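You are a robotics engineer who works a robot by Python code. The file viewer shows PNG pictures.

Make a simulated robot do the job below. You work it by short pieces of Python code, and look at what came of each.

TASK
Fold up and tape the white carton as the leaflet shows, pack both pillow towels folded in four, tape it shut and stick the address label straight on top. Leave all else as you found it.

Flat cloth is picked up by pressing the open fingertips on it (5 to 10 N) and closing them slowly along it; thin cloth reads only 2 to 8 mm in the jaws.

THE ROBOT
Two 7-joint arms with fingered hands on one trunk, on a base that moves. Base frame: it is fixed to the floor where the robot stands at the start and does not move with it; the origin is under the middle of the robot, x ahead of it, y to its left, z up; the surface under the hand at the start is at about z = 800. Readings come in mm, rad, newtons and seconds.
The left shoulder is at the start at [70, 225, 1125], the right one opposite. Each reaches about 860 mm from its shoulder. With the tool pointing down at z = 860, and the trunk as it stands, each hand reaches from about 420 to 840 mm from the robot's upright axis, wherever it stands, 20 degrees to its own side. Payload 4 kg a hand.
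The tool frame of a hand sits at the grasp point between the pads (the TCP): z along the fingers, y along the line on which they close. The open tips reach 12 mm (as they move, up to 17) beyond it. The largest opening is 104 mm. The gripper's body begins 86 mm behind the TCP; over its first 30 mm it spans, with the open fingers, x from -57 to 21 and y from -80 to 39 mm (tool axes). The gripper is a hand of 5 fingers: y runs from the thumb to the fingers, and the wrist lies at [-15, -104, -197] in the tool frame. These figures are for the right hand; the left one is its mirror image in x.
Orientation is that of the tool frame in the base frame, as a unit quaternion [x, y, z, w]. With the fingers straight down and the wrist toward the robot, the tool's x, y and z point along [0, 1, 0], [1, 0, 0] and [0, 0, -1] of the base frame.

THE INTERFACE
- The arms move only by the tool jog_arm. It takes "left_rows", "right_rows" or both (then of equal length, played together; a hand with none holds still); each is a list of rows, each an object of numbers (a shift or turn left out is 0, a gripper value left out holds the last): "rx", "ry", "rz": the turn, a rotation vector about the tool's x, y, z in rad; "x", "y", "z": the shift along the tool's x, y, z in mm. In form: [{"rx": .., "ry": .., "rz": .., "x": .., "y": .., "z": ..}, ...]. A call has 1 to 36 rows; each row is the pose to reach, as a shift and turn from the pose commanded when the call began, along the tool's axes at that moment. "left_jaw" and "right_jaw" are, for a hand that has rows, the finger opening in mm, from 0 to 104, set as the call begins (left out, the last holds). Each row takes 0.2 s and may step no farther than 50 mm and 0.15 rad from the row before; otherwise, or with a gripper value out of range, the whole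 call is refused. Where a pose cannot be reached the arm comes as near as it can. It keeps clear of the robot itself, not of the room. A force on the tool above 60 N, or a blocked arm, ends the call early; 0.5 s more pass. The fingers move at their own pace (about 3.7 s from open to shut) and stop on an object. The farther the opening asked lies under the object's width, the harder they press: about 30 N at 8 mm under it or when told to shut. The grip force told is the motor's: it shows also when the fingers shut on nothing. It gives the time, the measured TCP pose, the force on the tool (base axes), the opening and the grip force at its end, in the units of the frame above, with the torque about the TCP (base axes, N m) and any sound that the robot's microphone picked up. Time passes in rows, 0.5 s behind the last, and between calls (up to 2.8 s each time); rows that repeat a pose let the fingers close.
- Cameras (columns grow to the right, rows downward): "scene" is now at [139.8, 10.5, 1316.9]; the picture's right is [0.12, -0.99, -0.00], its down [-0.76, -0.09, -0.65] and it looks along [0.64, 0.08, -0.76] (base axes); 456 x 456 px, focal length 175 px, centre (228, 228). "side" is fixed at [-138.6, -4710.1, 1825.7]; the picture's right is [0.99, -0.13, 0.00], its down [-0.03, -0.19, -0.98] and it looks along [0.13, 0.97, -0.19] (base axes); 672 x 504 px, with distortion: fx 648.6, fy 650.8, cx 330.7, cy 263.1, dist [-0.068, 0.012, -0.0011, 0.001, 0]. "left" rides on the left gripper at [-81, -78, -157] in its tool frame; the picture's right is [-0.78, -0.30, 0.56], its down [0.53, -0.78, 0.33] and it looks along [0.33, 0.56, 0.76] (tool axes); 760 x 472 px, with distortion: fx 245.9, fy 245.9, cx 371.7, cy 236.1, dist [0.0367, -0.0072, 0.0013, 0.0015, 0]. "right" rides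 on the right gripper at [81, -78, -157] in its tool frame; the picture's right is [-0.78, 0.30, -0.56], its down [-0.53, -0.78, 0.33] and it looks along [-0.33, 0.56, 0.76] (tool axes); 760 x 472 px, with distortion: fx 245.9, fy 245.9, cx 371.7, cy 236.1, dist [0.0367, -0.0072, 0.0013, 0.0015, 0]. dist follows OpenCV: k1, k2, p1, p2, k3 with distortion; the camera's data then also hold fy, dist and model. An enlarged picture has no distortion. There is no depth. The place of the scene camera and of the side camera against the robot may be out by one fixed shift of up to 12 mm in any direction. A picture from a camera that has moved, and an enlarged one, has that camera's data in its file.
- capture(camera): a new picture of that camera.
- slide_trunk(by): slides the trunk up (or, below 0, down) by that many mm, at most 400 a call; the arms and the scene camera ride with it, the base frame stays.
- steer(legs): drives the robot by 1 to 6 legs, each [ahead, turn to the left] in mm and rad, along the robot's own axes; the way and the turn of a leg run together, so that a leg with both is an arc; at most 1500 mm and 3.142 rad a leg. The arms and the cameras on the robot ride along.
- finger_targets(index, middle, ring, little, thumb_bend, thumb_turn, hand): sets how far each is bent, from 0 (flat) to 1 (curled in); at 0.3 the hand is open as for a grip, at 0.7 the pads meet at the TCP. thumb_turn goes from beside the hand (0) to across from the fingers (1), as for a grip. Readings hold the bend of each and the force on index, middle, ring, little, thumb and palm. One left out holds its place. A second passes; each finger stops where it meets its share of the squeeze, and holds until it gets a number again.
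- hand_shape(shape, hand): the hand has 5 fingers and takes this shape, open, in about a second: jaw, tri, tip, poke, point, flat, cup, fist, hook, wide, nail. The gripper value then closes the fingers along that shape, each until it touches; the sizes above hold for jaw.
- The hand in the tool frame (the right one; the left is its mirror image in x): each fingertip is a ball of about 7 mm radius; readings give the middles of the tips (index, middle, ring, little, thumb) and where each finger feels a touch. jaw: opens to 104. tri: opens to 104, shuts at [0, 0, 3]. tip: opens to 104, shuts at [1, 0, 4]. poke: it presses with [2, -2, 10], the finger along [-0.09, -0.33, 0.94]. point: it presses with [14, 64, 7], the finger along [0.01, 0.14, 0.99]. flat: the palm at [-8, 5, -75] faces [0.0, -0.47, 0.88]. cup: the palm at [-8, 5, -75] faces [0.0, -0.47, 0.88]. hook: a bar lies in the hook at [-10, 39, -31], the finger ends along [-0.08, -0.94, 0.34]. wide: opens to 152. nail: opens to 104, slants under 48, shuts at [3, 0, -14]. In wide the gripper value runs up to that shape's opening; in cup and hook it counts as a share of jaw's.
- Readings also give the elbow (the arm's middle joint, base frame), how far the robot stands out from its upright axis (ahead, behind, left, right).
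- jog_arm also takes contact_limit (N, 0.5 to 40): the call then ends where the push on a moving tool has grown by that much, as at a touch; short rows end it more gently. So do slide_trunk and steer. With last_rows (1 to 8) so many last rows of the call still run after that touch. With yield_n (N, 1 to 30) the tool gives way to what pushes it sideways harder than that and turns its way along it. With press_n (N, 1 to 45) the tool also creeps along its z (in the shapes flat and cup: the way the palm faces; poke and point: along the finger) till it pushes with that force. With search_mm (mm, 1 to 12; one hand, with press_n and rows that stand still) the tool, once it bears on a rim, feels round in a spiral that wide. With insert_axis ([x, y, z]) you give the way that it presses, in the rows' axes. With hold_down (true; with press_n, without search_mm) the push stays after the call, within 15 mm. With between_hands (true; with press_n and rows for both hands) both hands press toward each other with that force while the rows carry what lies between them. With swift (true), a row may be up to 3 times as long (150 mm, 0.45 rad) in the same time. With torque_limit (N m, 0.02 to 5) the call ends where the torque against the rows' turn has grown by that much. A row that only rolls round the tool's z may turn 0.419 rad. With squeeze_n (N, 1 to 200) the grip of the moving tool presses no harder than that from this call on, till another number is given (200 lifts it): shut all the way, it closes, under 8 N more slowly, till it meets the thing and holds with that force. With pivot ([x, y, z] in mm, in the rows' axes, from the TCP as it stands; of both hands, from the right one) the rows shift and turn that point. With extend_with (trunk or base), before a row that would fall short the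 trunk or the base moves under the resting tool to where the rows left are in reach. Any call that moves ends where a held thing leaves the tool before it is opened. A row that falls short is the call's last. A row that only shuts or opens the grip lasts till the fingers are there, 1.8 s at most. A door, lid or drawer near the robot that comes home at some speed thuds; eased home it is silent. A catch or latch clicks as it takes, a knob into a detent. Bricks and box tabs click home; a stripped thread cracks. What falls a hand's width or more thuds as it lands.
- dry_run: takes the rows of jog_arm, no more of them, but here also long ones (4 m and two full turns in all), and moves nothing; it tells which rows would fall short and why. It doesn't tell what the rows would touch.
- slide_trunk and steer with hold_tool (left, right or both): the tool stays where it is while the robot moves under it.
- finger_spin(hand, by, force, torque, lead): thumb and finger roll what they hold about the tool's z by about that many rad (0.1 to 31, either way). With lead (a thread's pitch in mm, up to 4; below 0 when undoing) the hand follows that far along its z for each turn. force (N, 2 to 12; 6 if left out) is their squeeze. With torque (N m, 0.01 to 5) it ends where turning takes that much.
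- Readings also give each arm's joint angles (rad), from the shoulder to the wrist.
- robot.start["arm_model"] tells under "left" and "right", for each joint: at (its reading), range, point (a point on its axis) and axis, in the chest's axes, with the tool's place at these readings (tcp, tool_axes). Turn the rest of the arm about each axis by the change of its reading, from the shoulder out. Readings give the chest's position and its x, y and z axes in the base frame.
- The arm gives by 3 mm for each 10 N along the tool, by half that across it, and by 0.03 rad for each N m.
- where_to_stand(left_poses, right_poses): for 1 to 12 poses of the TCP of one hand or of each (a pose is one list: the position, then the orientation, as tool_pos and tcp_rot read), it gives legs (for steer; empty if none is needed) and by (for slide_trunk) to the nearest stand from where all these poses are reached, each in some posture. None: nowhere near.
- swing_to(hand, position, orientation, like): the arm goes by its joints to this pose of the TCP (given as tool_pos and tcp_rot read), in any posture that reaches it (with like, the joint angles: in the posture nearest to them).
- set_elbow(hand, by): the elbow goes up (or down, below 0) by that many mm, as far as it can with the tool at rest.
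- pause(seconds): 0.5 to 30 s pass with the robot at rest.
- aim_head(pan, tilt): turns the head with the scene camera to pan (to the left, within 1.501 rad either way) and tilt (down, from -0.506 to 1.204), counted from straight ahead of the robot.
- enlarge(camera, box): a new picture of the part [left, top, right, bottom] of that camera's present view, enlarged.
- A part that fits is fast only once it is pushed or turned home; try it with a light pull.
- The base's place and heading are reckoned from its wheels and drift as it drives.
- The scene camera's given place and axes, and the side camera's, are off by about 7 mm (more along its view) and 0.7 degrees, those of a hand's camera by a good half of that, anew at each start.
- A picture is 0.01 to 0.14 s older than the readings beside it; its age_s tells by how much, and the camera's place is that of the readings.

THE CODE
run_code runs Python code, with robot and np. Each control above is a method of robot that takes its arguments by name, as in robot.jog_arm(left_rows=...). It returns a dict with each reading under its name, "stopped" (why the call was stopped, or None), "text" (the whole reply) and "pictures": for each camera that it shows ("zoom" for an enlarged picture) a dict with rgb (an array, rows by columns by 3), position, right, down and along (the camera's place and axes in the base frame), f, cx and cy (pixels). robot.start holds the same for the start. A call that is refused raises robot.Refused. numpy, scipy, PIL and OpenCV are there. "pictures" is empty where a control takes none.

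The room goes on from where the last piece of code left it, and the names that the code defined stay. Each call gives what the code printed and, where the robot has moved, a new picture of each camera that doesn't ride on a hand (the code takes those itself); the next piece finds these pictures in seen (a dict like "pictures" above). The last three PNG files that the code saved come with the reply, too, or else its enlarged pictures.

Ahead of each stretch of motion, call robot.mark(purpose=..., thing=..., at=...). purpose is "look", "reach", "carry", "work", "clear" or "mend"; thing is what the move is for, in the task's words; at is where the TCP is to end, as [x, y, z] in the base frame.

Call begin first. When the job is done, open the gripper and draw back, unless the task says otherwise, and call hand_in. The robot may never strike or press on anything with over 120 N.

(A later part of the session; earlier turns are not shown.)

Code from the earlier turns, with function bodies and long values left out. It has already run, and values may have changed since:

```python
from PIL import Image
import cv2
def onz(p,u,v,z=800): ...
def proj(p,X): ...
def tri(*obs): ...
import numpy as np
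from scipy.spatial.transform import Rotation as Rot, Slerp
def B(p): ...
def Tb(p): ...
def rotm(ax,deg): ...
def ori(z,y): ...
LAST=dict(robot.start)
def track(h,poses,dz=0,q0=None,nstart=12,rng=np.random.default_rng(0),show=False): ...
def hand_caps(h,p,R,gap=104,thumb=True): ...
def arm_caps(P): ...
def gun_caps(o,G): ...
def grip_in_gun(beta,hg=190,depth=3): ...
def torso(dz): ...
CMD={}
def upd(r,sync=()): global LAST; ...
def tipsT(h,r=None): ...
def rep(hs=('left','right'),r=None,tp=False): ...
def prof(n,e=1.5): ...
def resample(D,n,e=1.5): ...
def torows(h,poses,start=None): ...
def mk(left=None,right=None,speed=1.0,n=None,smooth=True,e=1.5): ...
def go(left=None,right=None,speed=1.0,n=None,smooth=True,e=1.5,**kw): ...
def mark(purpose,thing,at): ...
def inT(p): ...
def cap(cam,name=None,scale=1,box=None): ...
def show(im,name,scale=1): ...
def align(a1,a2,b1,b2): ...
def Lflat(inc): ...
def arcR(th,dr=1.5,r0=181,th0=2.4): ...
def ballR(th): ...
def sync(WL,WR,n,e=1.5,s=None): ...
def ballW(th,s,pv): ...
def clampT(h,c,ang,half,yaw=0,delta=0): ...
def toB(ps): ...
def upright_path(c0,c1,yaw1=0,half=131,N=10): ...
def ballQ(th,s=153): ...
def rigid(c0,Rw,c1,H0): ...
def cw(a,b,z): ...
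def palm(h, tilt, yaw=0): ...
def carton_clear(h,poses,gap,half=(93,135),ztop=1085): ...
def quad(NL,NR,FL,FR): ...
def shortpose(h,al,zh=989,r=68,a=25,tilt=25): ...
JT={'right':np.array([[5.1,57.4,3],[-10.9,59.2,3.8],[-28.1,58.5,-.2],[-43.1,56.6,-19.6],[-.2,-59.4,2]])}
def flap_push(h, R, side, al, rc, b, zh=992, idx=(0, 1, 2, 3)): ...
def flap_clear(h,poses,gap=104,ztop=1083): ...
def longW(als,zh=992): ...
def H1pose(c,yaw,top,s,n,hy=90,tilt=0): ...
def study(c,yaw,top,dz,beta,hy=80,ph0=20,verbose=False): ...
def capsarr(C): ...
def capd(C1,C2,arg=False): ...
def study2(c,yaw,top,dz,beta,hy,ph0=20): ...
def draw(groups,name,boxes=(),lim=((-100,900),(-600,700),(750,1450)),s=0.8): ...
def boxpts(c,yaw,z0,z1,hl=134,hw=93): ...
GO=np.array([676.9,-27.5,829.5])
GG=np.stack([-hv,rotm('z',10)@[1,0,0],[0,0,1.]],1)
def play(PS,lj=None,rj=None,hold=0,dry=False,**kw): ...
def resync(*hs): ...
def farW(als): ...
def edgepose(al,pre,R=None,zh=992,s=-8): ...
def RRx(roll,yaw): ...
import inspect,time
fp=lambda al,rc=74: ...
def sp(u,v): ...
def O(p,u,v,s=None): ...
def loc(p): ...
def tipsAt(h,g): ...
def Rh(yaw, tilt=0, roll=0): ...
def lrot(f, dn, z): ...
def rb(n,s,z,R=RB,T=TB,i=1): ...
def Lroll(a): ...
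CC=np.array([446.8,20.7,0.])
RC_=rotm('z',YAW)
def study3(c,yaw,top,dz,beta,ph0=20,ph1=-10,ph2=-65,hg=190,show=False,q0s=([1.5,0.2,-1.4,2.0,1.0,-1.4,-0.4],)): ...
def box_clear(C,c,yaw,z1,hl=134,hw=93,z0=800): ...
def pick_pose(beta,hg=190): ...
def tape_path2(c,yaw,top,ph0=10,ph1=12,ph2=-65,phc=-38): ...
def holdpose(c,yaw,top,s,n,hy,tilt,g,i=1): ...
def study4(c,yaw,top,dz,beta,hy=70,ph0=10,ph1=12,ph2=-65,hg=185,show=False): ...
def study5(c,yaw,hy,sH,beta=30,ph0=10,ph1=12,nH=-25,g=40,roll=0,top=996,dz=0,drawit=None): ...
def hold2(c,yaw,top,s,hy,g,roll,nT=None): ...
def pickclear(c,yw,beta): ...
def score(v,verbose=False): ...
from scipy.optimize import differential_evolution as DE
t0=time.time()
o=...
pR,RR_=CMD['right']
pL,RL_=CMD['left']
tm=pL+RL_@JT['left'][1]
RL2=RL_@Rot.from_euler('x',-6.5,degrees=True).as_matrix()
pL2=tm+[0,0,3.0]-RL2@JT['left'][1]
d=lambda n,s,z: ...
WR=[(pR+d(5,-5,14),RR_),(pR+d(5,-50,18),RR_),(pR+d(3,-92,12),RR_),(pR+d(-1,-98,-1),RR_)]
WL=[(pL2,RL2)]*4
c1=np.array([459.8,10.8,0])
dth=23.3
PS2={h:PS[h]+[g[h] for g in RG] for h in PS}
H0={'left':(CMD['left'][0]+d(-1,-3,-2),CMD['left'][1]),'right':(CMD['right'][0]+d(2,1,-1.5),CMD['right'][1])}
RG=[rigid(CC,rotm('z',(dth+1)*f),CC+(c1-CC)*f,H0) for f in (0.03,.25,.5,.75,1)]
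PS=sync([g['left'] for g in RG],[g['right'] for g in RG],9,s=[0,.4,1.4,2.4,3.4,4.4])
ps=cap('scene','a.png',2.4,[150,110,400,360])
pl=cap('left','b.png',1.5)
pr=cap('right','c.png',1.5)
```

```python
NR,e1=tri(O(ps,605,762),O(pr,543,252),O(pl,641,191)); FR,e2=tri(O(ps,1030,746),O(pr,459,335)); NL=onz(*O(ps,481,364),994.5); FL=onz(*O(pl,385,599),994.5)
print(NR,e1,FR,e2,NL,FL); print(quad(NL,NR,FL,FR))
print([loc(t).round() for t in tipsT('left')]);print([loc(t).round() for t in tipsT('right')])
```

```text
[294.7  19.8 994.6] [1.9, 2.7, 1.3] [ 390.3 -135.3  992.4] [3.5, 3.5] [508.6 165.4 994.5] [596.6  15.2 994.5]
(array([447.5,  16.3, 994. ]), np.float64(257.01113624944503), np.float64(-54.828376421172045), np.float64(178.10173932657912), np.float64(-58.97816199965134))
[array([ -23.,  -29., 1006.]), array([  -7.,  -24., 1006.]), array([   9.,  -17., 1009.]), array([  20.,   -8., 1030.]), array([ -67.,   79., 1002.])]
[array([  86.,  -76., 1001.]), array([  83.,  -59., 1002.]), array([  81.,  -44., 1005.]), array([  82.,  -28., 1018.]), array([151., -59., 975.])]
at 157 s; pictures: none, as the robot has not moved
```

```python
CC=np.array([447.5,16.3,0.]); YAW=-56.0; RC_=rotm('z',YAW)
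upd(robot.hand_shape(shape='jaw',hand='left'))
RLc=Rh(272,12); TL=JT['left'][0]; RRc=CMD['right'][1]; TR=tipsAt('right',58)[3]
pL,RL_=CMD['left']; Lm=Slerp([0,1],Rot.from_matrix([RL_,RLc]))
def lt(n,s,z,f): R=Lm(f).as_matrix(); return (cw(n,s,z)-R@TL,R)
def rt(n,s,z): return (cw(n,s,z)-RRc@TR,RRc)
WL=[lt(-30,-20,1052,.1),lt(-55,65,1066,.6),lt(-72,152,1046,1),lt(-74,149,978,1)]
WR=[rt(84,-36,1036),rt(82,-100,1042),rt(78,-150,1025),rt(76,-148,980)]
PS=sync(WL,WR,13,s=[0,1.2,2.2,3.2,4.4])
# shear: near wall sits +4 mm, far wall -4 mm along the seam
c1=np.array([459.8,10.8,0]); dth=23.5
def push(f):
    Rw=rotm('z',YAW+dth*f); c=CC+(c1-CC)*f
    return (c+Rw@[-74,141.5,978]-RLc@TL,RLc),(c+Rw@[76,-141.5,980]-RRc@TR,RRc)
WL+= [push(f)[0] for f in (0,.33,.66,1)]; WR+=[push(f)[1] for f in (0,.33,.66,1)]
PS=sync(WL,WR,23,s=[0,1.2,2.2,3.2,4.4,5.0,6.0,7.0,8.0])
for h in PS:
    Q,E,PP,m=track(h,toB(PS[h]),q0=np.array(LAST[h+'_joint angles'])); print(h,Q[-1].round(2).tolist(),E.max().round(1),round(m,2))
print([round(box_clear(hand_caps('left',*x),CC,YAW+90,996)) for x in PS['left'][:15]])
print([round(box_clear(hand_caps('right',*x,58),CC,YAW+90,996)) for x in PS['right'][:15]])
print(round(box_clear(hand_caps('left',*WL[-1]),c1,YAW+90+dth,996)),round(box_clear(hand_caps('right',*WR[-1],58),c1,YAW+90+dth,996)))
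print([(WR[-1][0]+RRc@t).round() for t in tipsAt('right',58)])
print(max(np.linalg.norm(a[0]-b[0]) for a,b in zip(PS['left'][:-1],PS['left'][1:])))
```

```text
left [1.2, 0.73, -0.96, 1.55, 2.0, -1.44, -0.98] 0.0 0.42
right [1.39, 1.25, -1.43, 1.66, -0.61, 1.66, 1.49] 0.0 0.35
[-2, 17, 32, 40, 44, 52, 63, 57, 48, 33, 10, 3, 0, -5, -9]
[-4, 5, 12, 17, 20, 22, 23, 23, 28, 20, 9, 4, 2, -2, -7]
-7 -4
[array([ 409., -179.,  963.]), array([ 421., -168.,  963.]), array([ 434., -157.,  967.]), array([ 448., -149.,  980.]), array([ 459., -225.,  937.])]
39.65625041670265
at 158 s; pictures: scene, side
```

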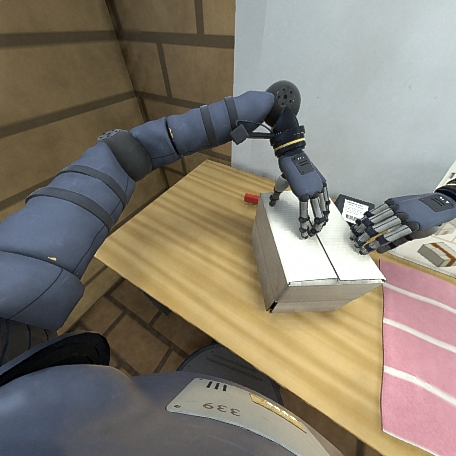

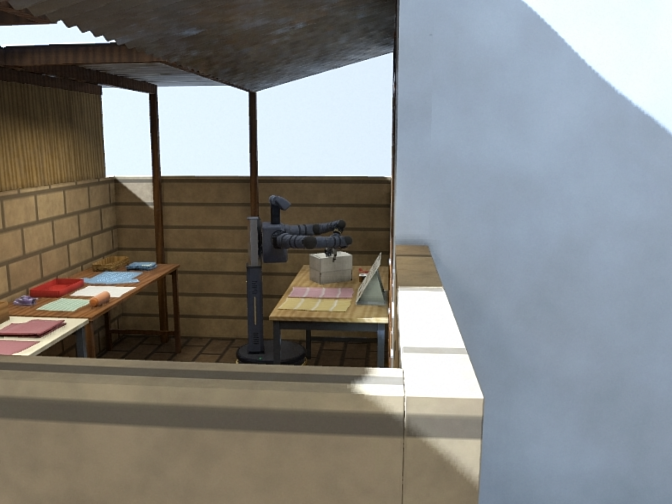

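```python
WL=[lt(-30,-20,1054,.1),lt(-55,65,1068,.6),lt(-72,157,1048,1),lt(-74,155,980,1)]
WR=[rt(84,-36,1038),rt(82,-100,1044),rt(78,-154,1027),rt(76,-153,980)]
def push(f):
    Rw=rotm('z',YAW+dth*f); c=CC+(c1-CC)*f
    return (c+Rw@[-74,146+1.5*f,980]-RLc@TL,RLc),(c+Rw@[76,-145,980]-RRc@TR,RRc)
WL+= [push(f)[0] for f in (0,.33,.66,1)]; WR+=[push(f)[1] for f in (0,.33,.66,1)]
PS=sync(WL,WR,24,s=[0,1.2,2.2,3.2,4.4,5.0,6.0,7.0,8.0])
r=play(PS); rep(tp=True)
ps=cap('scene','a.png',2.4,[150,110,400,360])
pl=cap('left','b.png',1.5)
pr=cap('right','c.png',1.5)
```

```text
t 164.8 stopped: None chest z 1126.6 {}
  left tcp [479.8 232.  970.6] err [ 0.1  0.2 -0.4] aerr 0.005 F [ 0.2 -0.9 -1.4] M [0.11, 0.11, -0.08] gap 98.1 grip 0.2 ff [0.3, 0.1, 0.0, 0.1, 0.1, 0.0]
    q [1.4, 0.8, -1.27, 1.54, 2.19, -1.3, -1.08] elb [ 210.  504. 1091.]
    tips [[475.9, 175.6, 979.7], [492.5, 174.0, 979.6], [509.9, 175.2, 983.0], [523.5, 181.8, 1002.5], [477.3, 289.5, 956.5]]
  right tcp [ 434.7 -204.4  953.4] err [ 0.1 -0.7  0.2] aerr 0.003 F [ 1.  -1.1  0.1] M [-0.07, 0.39, -0.06] gap 57.8 grip 0.0 ff [0.0, 0.0, 0.0, 0.2, 0.0, 0.1]
    q [1.69, 1.25, -1.81, 1.67, -0.53, 1.61, 1.4] elb [ 298. -482. 1136.]
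    tips [[406.8, -183.0, 962.6], [420.3, -171.7, 962.8], [431.3, -160.8, 966.2], [444.9, -152.4, 979.8], [457.5, -228.5, 938.0]]
  >> left joints allow a turn about the tool's z of: [2.094, -4.189]
  >> right joints allow a turn about the tool's z of: [1.396, -4.538]
  >> stops so far: 1, the hardest at 68 N
at 165 s; pictures: scene, side, a.png, b.png, c.png
```

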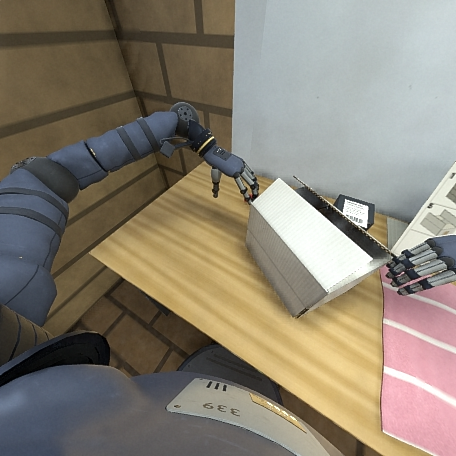

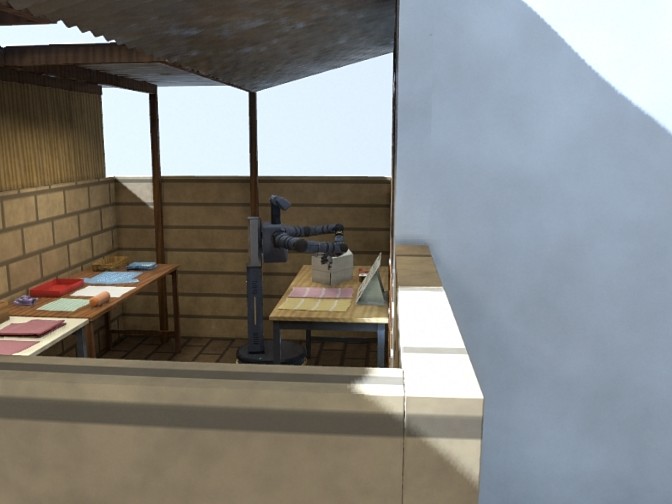

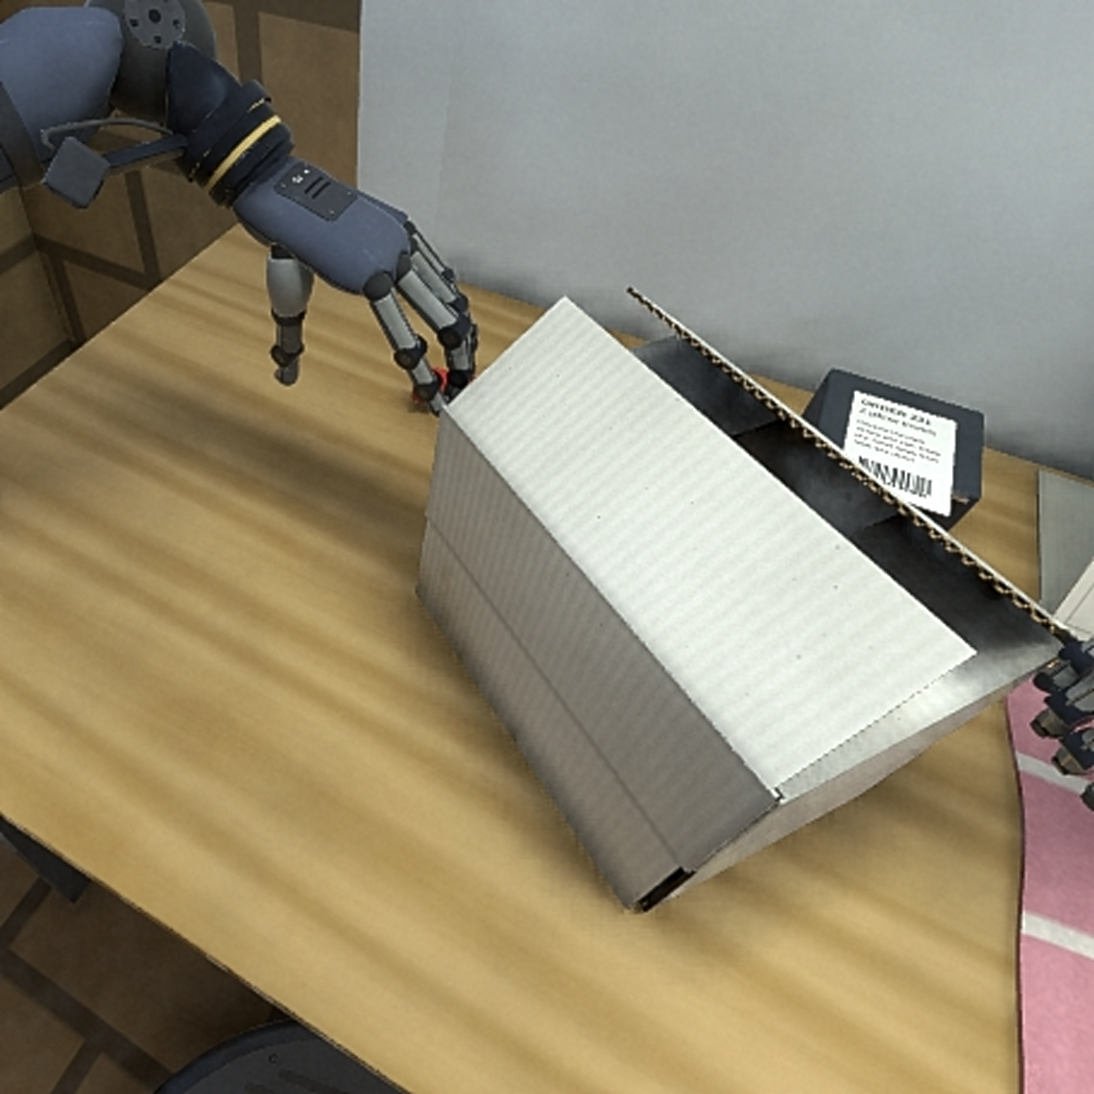

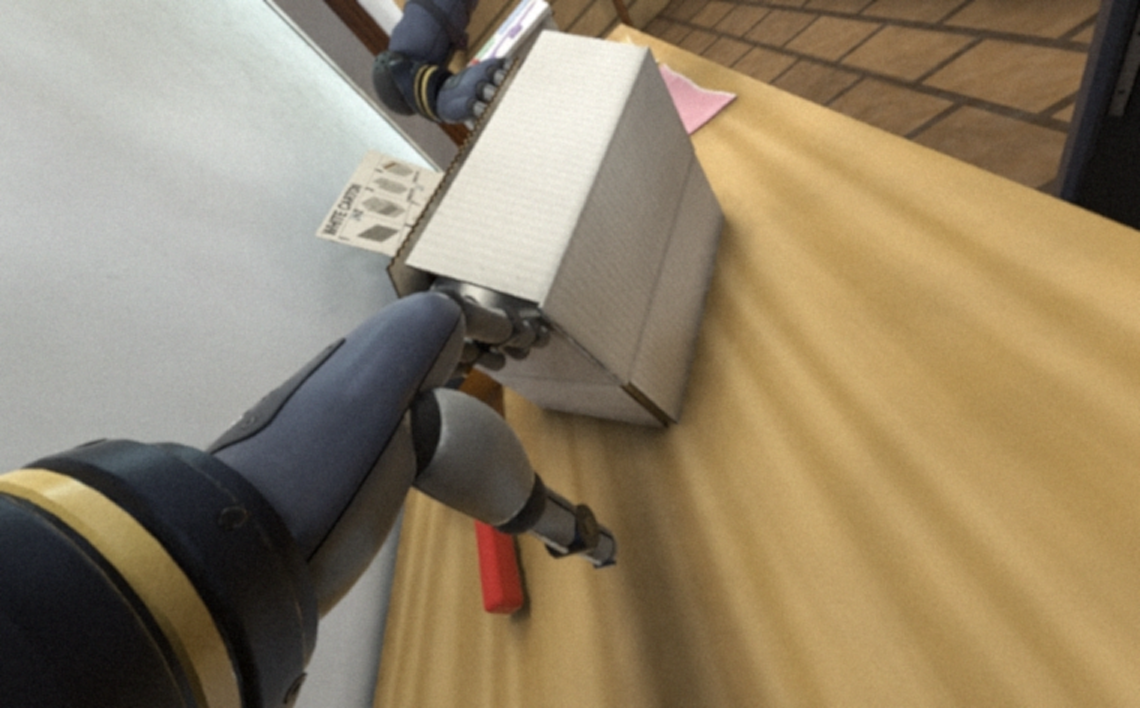

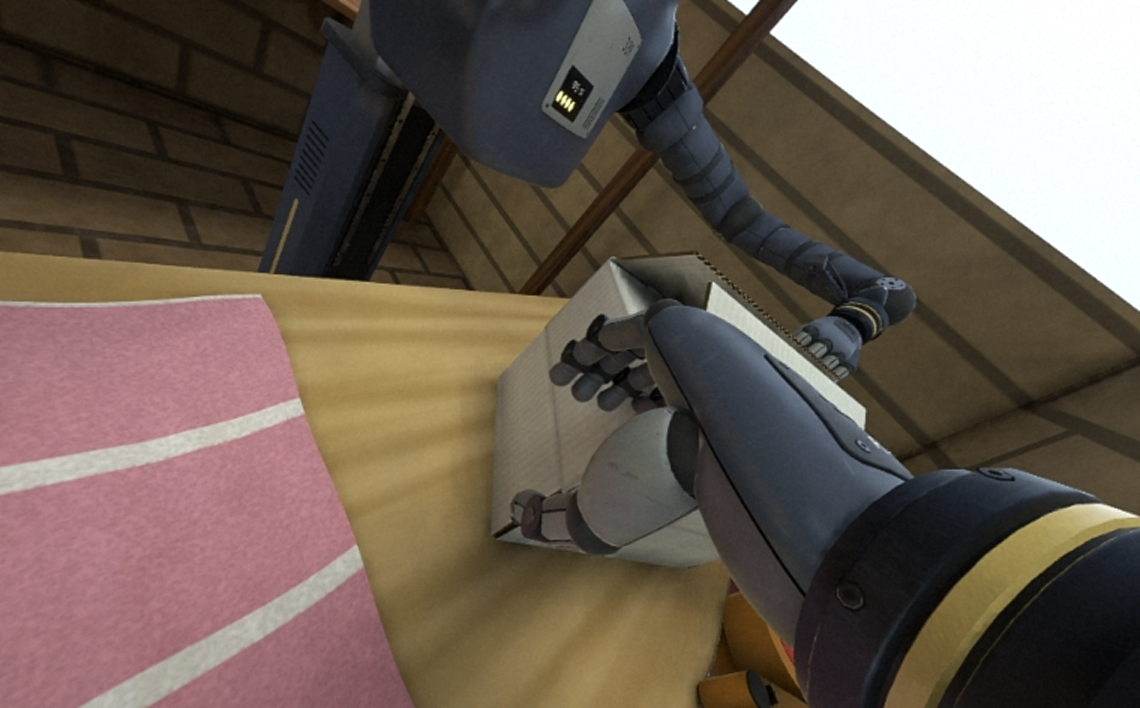

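```python
NR,e1=tri(O(ps,779,796),O(pr,612,258),O(pl,648,47)); NL,e3=tri(O(ps,446,408),O(pl,541,307))
print(NR,e1,NL,e3)
nfR,e=tri(O(ps,976,653),O(pr,695,253),O(pl,546,31)); nfL,e2=tri(O(ps,566,297),O(pl,405,263)); print('near flap',nfR,e,nfL,e2)
ffR,e=tri(O(ps,1075,637),O(pr,709,284)); ffL,e2=tri(O(ps,630,290),O(pl,389,268)); print('far flap',ffR,e,ffL,e2)
dd=NL-NR; yaw_=np.degrees(np.arctan2(dd[1],dd[0])); print(yaw_,np.linalg.norm(dd))
YAW=yaw_-90; RC_=rotm('z',YAW); CC=(NL+NR)/2+RC_@[91,-3,0]; CC[2]=0; print(CC,B(CC),YAW)
print([loc(x).round(1) for x in (NR,NL,nfR,nfL,ffR,ffL)])
print('bottom FR',loc(onz(*O(pr,493,536),800)),'bottom FL',loc(onz(*O(pr,690,567),800)))
print(GO,GG)
print('handle end',onz(*O(pl,484,604),846),onz(*O(pl,512,600),846), GO+GG@[-293,20.5,16.5],GO+GG@[-293,41.5,16.5])
```

```text
[316.9 -45.7 993.8] [2.8, 3.8, 1.5] [464.1 168.1 992.2] [0.3, 0.3]
near flap [ 376.2  -80.9 1049.6] [1.8, 2.4, 1.2] [ 520.7  127.1 1049.5] [0.5, 0.5]
far flap [ 405.8 -115.  1047.3] [1.4, 1.4] [ 549.7   98.1 1046.6] [0.9, 0.9]
55.449525067741774 259.5693494057108
[463.8   7.1   0. ] [455.1 -89.4   0. ] -34.550474932258226
[array([ -91. , -126.8,  993.8]), array([-91. , 132.8, 992.2]), array([ -22.2, -122.2, 1049.6]), array([ -21.1,  131.1, 1049.5]), array([  21.5, -133.5, 1047.3]), array([  19.2,  123.7, 1046.6])]
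bottom FR [  80.  -133.7  800. ] bottom FL [ 77.  137.3 800. ]
[676.9 -27.5 829.5] [[ 0.2  1.   0. ]
 [-1.   0.2  0. ]
 [-0.   0.   1. ]]
handle end [659.3 260.8 846. ] [628.  265.3 846. ] [646.2 264.6 846. ] [666.9 268.3 846. ]
at 165 s; pictures: none, as the robot has not moved
```

```python
CC=np.array([463.8,7.1,0.])+RC_@[-1,0,0]; TOP=996; SY=YAW+90
def hold3(s,hy,g,roll,z=0,n0=0):
    T=tipsAt('right',g); R=Rh(SY+hy,0,roll); W=T[:3]@R.T; i=int(W[:,2].argmin())
    tl=np.degrees(np.arctan2((R@T[4])[2]-W[i,2],14+g)); R=Rh(SY+hy,tl,roll)
    return cw(n0,s,TOP+7+z)-R@(T[i]+T[4])/2,R
def ev(hy,sH,g,roll,beta=27,ph0=8,n0=3,v=False):
    gp,gR=grip_in_gun(beta,185); TP=tape_path2(CC,SY,996,ph0,12); TP[3]=(TP[3][0]-RC_@[0,20,0],TP[3][1])
    ps_=[(o+G@gp,G@gR) for o,G in TP]
    Q,E,PP,m=track('left',toB(ps_),0,q0=np.array([1.5,0.2,-1.4,2.0,1.0,-1.0,-0.8]),show=v)
    hp=hold3(sH,hy,g,roll,0,n0)
    Q2,E2,P2,m2=track('right',toB([hp]),0,q0=np.array(LAST['right_joint angles']),show=v)
    CRr=hand_caps('right',*hp,g)+arm_caps([Tb(x) for x in P2[0]])
    return [(round(d),int(a[1])) for d,a in (capd(gun_caps(*TP[i])+hand_caps('left',*ps_[i],22)+arm_caps([Tb(x) for x in PP[i]]),CRr,True) for i in range(4))]
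for hy in (75,83,90):
  for sH in (-5,15):
    for roll in (-12,0,12):
        print(hy,sH,roll,ev(hy,sH,66,roll))
ev(83,0,66,-10,v=True)
for beta in (25,30,35):
    p,R=pick_pose(beta,185); C=hand_caps('left',p,R,55)
    print(beta,round(box_clear(C+[(p+R@[15,-104,-197],np.array([290,400,1050.]),48)],CC,SY,998)),[(p+R@t).round().tolist() for t in tipsAt('left',21)])
```

```text
75 -5 -12 [(37, 2), (41, 2), (32, 2), (3, 2)]
75 -5 0 [(32, 23), (27, 23), (31, 23), (18, 2)]
75 -5 12 [(13, 23), (9, 23), (13, 23), (23, 20)]
75 15 -12 [(39, 23), (33, 23), (37, 23), (4, 2)]
75 15 0 [(22, 23), (17, 23), (21, 23), (24, 2)]
75 15 12 [(2, 23), (-1, 23), (3, 23), (42, 20)]
83 -5 -12 [(42, 23), (37, 23), (41, 23), (22, 2)]
83 -5 0 [(25, 23), (20, 23), (24, 23), (28, 20)]
83 -5 12 [(4, 23), (1, 23), (4, 23), (29, 20)]
83 15 -12 [(32, 23), (28, 23), (31, 23), (22, 2)]
83 15 0 [(15, 23), (10, 23), (14, 23), (39, 2)]
83 15 12 [(-7, 23), (-10, 23), (-6, 23), (48, 20)]
90 -5 -12 [(36, 23), (31, 23), (35, 23), (32, 5)]
90 -5 0 [(18, 23), (14, 23), (18, 23), (25, 4)]
90 -5 12 [(-4, 23), (-7, 23), (-3, 23), (25, 4)]
90 15 -12 [(26, 23), (22, 23), (26, 23), (38, 2)]
90 15 0 [(8, 23), (4, 23), (8, 23), (44, 4)]
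90 15 12 [(-16, 23), (-17, 23), (-14, 23), (44, 4)]
[1.62, 0.02, -1.2, 2.12, 1.08, -0.99, -0.6] 0.0 elb [ 400.  215. 1147.] wr [ 258.  -46. 1240.]
[1.79, -0.02, -1.15, 2.03, 1.23, -1.02, -0.63] 0.0 elb [ 390.  200. 1205.] wr [ 243.  -60. 1292.]
[1.87, -0.01, -1.17, 2.0, 1.29, -1.02, -0.67] 0.0 elb [ 383.  202. 1229.] wr [ 240.  -63. 1304.]
[1.76, 0.21, -1.13, 2.03, 1.44, -0.96, -0.88] 0.0 elb [ 389.  278. 1194.] wr [ 305.   -1. 1304.]
[1.66, 0.4, -1.07, 1.97, 1.64, -0.98, -1.21] 0.0 elb [ 378.  338. 1163.] wr [ 371.   61. 1304.]
[1.5, 0.52, -0.92, 1.81, 1.89, -1.02, -1.5] 0.0 elb [ 364.  376. 1118.] wr [ 451.  137. 1297.]
[1.31, 0.52, -0.69, 1.48, 2.15, -1.16, -1.72] 0.0 elb [ 356.  379. 1065.] wr [ 551.  232. 1258.]
[1.13, 0.41, -0.44, 1.09, 2.3, -1.33, -1.78] 0.0 elb [ 355.  348. 1011.] wr [ 631.  307. 1147.]
[0.99, 0.27, -0.23, 0.73, 2.31, -1.5, -1.88] 0.0 elb [348. 309. 968.] wr [657. 332. 989.]
[0.99, 0.33, -0.29, 1.2, 2.07, -1.4, -1.82] 0.0 elb [343. 328. 970.] wr [ 616.  294. 1115.]
[1.84, 0.75, -1.7, 1.73, -0.76, 1.25, 1.76] 0.0 elb [ 317. -434. 1190.] wr [ 507. -189. 1201.]
25 22 [[694.0, 155.0, 826.0], [691.0, 170.0, 819.0], [689.0, 186.0, 815.0], [688.0, 206.0, 820.0], [658.0, 154.0, 824.0]]
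30 33 [[694.0, 155.0, 827.0], [691.0, 169.0, 818.0], [689.0, 185.0, 813.0], [688.0, 205.0, 816.0], [658.0, 154.0, 824.0]]
35 43 [[694.0, 154.0, 827.0], [692.0, 168.0, 817.0], [690.0, 183.0, 811.0], [688.0, 204.0, 812.0], [658.0, 154.0, 825.0]]
at 165 s; pictures: none, as the robot has not moved
```

```python
def grip_in_gun(beta,hg=186,depth=-7,gam=8):
    be=np.radians(beta); z=np.array([np.sin(be),0,-np.cos(be)])
    R=ori(z,[0,1,0])
    # turn about c so that the thumb sits a little further up the handle
    Rg=rotm('z',-gam)
    return np.array([-hg,31,0.])+Rg@z*depth, Rg@R
gp,gR=grip_in_gun(27); print(gR.round(2)); print([(gp+gR@t).round().tolist() for t in tipsAt('left',21)])
pP,RP=pick_pose(27,186); print([(pP+RP@t).round().tolist() for t in tipsAt('left',21)])
pL,RL_=CMD['left']; Lm=Slerp([0,1],Rot.from_matrix([RL_,RP]))
hov=(pP-RP[:,2]*62,RP)
WL=[(pL+[25,25,5],Lm(.12).as_matrix()),(np.array([590,245,955.]),Lm(.6).as_matrix()),hov]
PS=mk(left=WL,speed=0.85)
print(len(PS['left']),[round(box_clear(hand_caps('left',*x,80),CC,SY,1020)) for x in PS['left']])
Q,E,PP,m=track('left',toB(PS['left']+[(pP,RP)]),q0=np.array(LAST['left_joint angles'])); print(Q[-1].round(2).tolist(),E.max().round(1),round(m,2))
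print([round(box_clear(arm_caps([Tb(x) for x in P]),CC,SY,1048,134,30)) for P in PP],[round(box_clear(arm_caps([Tb(x) for x in P]),CC,SY,998)) for P in PP])
```

```text
[[-0.9  0.1  0.5]
 [ 0.1  1.  -0.1]
 [-0.5  0.  -0.9]]
[[-180.0, 48.0, 6.0], [-195.0, 50.0, -2.0], [-211.0, 53.0, -7.0], [-230.0, 58.0, -2.0], [-190.0, 13.0, 4.0]]
[[693.0, 158.0, 835.0], [692.0, 173.0, 827.0], [692.0, 189.0, 823.0], [694.0, 209.0, 827.0], [657.0, 162.0, 833.0]]
16 [15, 40, 53, 65, 75, 86, 96, 105, 115, 122, 113, 105, 97, 88, 79, 77]
[1.16, 0.37, -1.2, 1.15, 1.15, -0.82, 0.68] 0.0 0.67
[218, 236, 239, 239, 236, 233, 227, 221, 214, 205, 192, 177, 160, 141, 123, 117, 91] [210, 228, 231, 230, 228, 224, 219, 212, 205, 198, 186, 173, 157, 139, 120, 114, 80]
at 165 s; pictures: none, as the robot has not moved
```

```python
mark('reach','tape gun',pP)
r=play(PS,lj=56); rep(['left'],tp=True)
pl=cap('left','b.png',1.5)
def overlay(p,pts,name,s,lines=(),col=(255,0,0)):
    im=cv2.resize(p['raw']['rgb'],None,fx=s,fy=s,interpolation=cv2.INTER_CUBIC).copy()
    uv=(proj(p,pts)+.5)*s-.5
    for q in uv: cv2.circle(im,(int(round(q[0])),int(round(q[1]))),3,col,1)
    for a,b in lines:
        L=(proj(p,np.linspace(pts[a],pts[b],12))+.5)*s-.5
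        cv2.polylines(im,[L.round().astype(np.int32)],False,(0,255,0),1)
    Image.fromarray(im).save(name)
def gun_wire(o,G):
    f=lambda h,b,c:o+G@np.array([-h,b,c*1.])
    P=[f(169,20.5,16.5),f(293,20.5,16.5),f(293,41.5,16.5),f(169,41.5,16.5),f(169,20.5,-16.5),f(293,20.5,-16.5)]
    L=[(0,1),(1,2),(2,3),(3,0),(0,4),(4,5),(5,1)]
    for (h0,b0,r) in ((105,60,54),(0,0,12)):
        k=len(P); P+=[f(h0+r*np.cos(t),b0+r*np.sin(t),24) for t in np.linspace(0,2*np.pi,17)]; L+=[(k+i,k+i+1) for i in range(16)]
    k=len(P); P+=[f(12,25,24),f(12,25,-24),f(0,-12,24),f(0,-12,-24)]; L+=[(k,k+1),(k+2,k+3)]
    return np.array(P),L
P_,L_=gun_wire(GO,GG); overlay(pl,P_,'c.png',1.5,L_)
```

```text
t 168.4 stopped: None chest z 1126.7 {}
  left tcp [674.4 193.1 891.6] err [0.3 0.8 0.6] aerr 0.005 F [-3.9 -1.1 -1.4] M [-0.03, -0.45, 0.21] gap 57.8 grip 0.0 ff [0.1, 0.1, 0.0, 0.0, 0.1, 0.0]
    q [1.55, 0.47, -1.75, 1.2, 1.6, -0.61, 0.73] elb [ 291.  426. 1116.]
    tips [[710.4, 187.2, 889.2], [709.3, 202.3, 883.7], [709.4, 218.0, 879.0], [711.1, 237.8, 884.4], [640.4, 190.7, 889.4]]
  >> left joints allow a turn about the tool's z of: [1.047, -1.571]
  >> stops so far: 1, the hardest at 68 N
at 168 s; pictures: scene, side, b.png, c.png
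```

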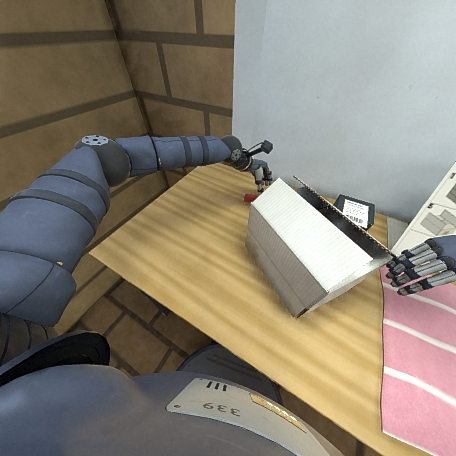

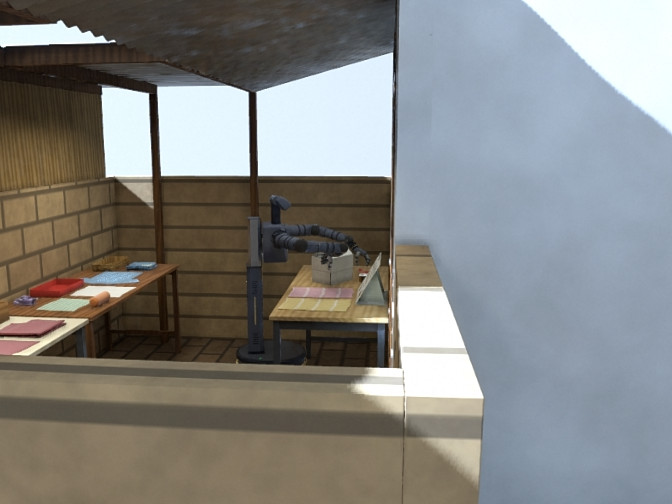

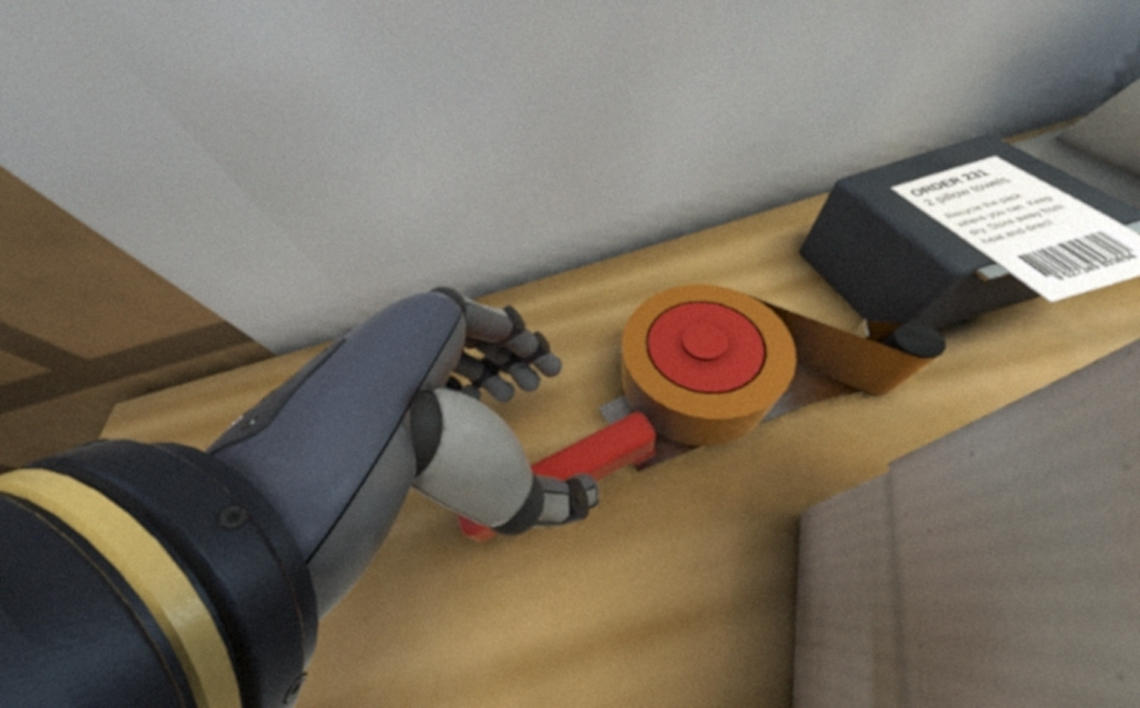

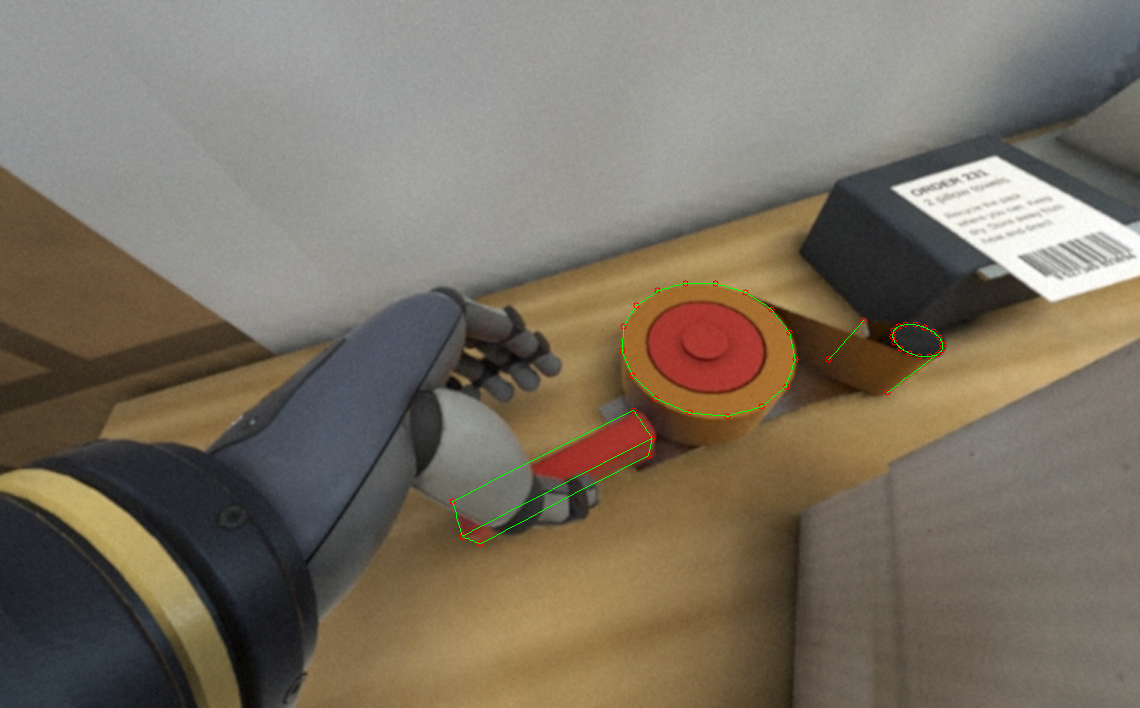

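```python
pz=cap('left','a.png',1.6,[490,170,660,280])
def ing(p): l=GG.T@(p-GO); return np.array([-l[0],l[1],l[2]]).round(1)
print(pz['raw']['rgb'].shape)
print(ing(onz(*O(pl,765,298),853.5)),ing(onz(*O(pl,915,357),853.5)),ing(onz(*O(pl,880,395),805.5)))
pr=cap('right','b.png',1.6,[440,380,560,472])
```

```text
(473, 760, 3)
[47.9 69.2 24. ] [10.9 -8.1 24. ] [  5.8 -11.8 -24. ]
at 168 s; pictures: a.png, b.png
```

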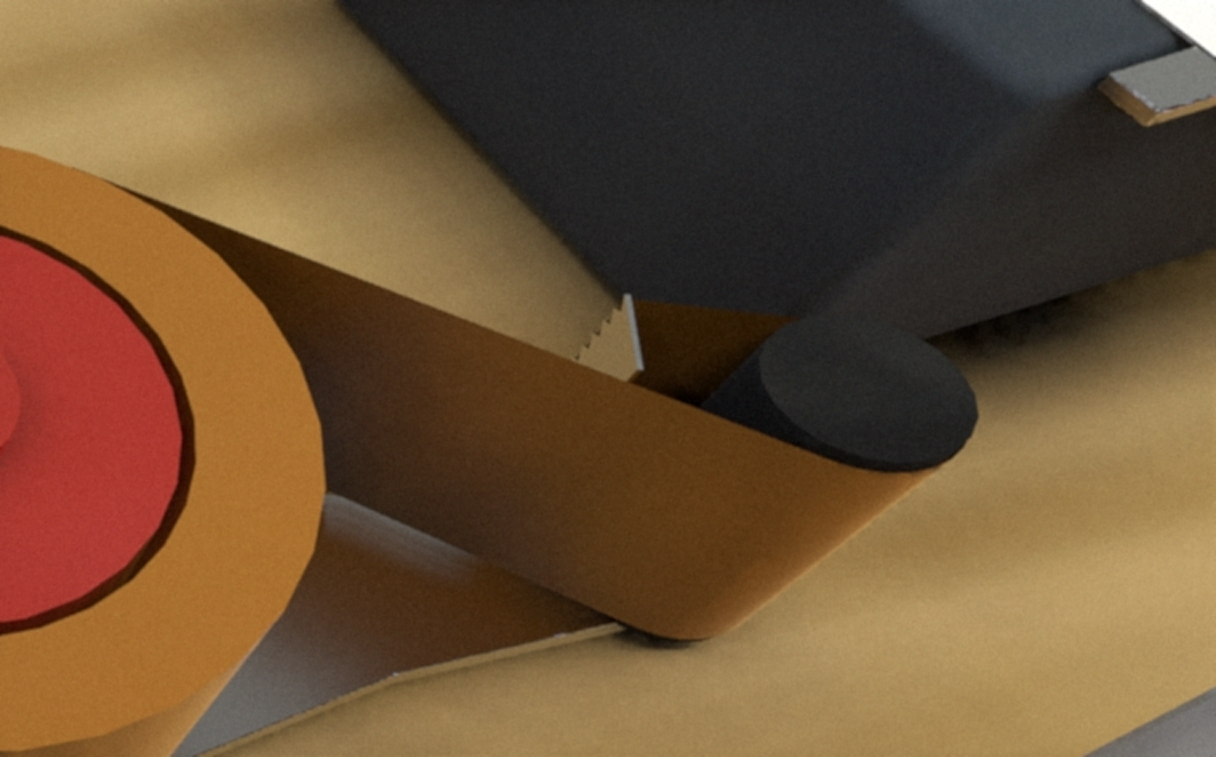

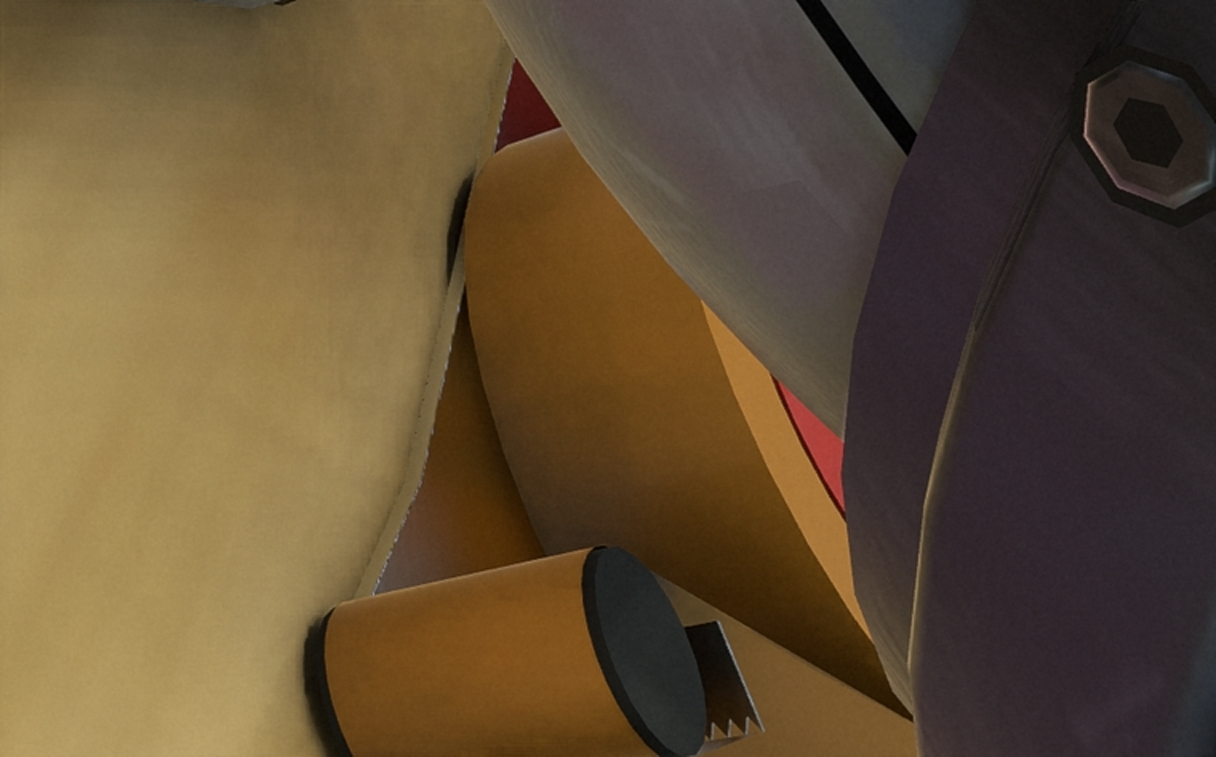

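```python
pP2=pP+GG@[0,-1,0]
r=go(left=[(pP2,RP)],n=5,lj=44); 
r=play({'left':[CMD['left']]},lj=0,hold=3); rep(['left'],tp=True)
print(LAST['text'])
print([ing(t) for t in tipsT('left')])
pl=cap('left','b.png',1.5); overlay(pl,P_,'c.png',1.5,L_)
```

```text
t 172.2 stopped: None chest z 1126.7 {}
  left tcp [674.5 164.4 836.1] err [0.4 0.4 0.4] aerr 0.005 F [-2.8 -1.  -0.1] M [0.07, -0.19, -0.17] gap 13.5 grip 30.2 ff [15.9, 7.4, 4.1, 0.0, 28.8, 0.1]
    q [1.45, 0.4, -1.77, 1.15, 1.5, -0.52, 0.8] elb [ 301.  405. 1087.]
    tips [[689.1, 160.3, 833.6], [688.7, 174.0, 828.5], [684.9, 188.7, 824.0], [684.6, 208.5, 828.4], [658.5, 162.8, 833.2]]
  >> left joints allow a turn about the tool's z of: [0.175, -1.396]
  >> stops so far: 1, the hardest at 68 N
t: 172.2
left_tool_pos: [693.9, 20.6, 836.1]
left_tcp_rot: [0.746, 0.624, -0.178, 0.152]
left_contact_force: [-2.9, -0.4, -0.1]
left_mean force: [-3.69, -0.2, 0.68]
left_wrist_torque: [0.03, -0.2, -0.17]
left_finger_gap: 13.5
left_gripper_force: 30.2
left_shape: jaw
left_bend: [0.64, 0.66, 0.67, 0.69, 0.63, 1.0]
left_finger forces: [15.9, 7.4, 4.1, 0.0, 28.8, 0.1]
left_fingertips: [[-2.9, 14.5, 4.4], [11.6, 14.5, 2.7], [26.8, 11.2, -0.1], [42.5, 11.6, -13.0], [0.3, -16.0, 3.0]]
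left_touch: [[-3.8, 11.3, 4.7], [10.8, 8.5, 2.4], [27.7, 6.7, 0.1], -, [-0.1, -11.5, 3.2]]
left_joint angles: [1.454, 0.396, -1.773, 1.154, 1.499, -0.518, 0.801]
left_elbow: [379.0, 334.0, 1087.0]
right_tool_pos: [382.5, -290.3, 953.4]
right_tcp_rot: [-0.257, 0.948, 0.182, -0.049]
right_contact_force: [1.3, -1.8, 0.0]
right_mean force: [1.27, -1.82, -0.02]
right_wrist_torque: [0.09, 0.29, -0.08]
right_finger_gap: 57.8
right_gripper_force: 0.1
right_shape: jaw
right_bend: [0.48, 0.48, 0.47, 0.48, 0.47, 1.0]
right_finger forces: [0.0, 0.1, 0.1, 0.0, 0.0, 0.0]
right_fingertips: [[6.2, 35.6, 4.3], [-11.4, 34.9, 3.9], [-26.9, 36.8, 1.0], [-42.7, 39.0, -11.6], [-0.6, -36.5, 2.0]]
right_joint angles: [1.691, 1.255, -1.808, 1.667, -0.531, 1.609, 1.398]
right_elbow: [191.1, -533.0, 1137.0]
left joints allow a turn about the tool's z of: [0.175, -1.396]
trunk travel left (down, up): [-622.0, 318.0]
robot x, y, heading: [-1.6, -3.2, -0.001]
stands out: [750.0, 270.0, 410.0, 600.0]
chest position: [-0.0, -0.1, 1126.7]
chest axes: [[1.0, 0.0, 0.0], [0.0, 1.0, 0.0001], [0.0, -0.0001, 1.0]]
head pan, tilt: [0.3, 0.871]
stops so far: 1, the hardest at 68 N
[array([182.8,  44.6,   4.1]), array([196.4,  46.6,  -1. ]), array([211.5,  45.4,  -5.5]), array([231.1,  48.6,  -1.1]), array([190.6,  14.9,   3.7])]
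at 172 s; pictures: scene, side, b.png, c.png
```

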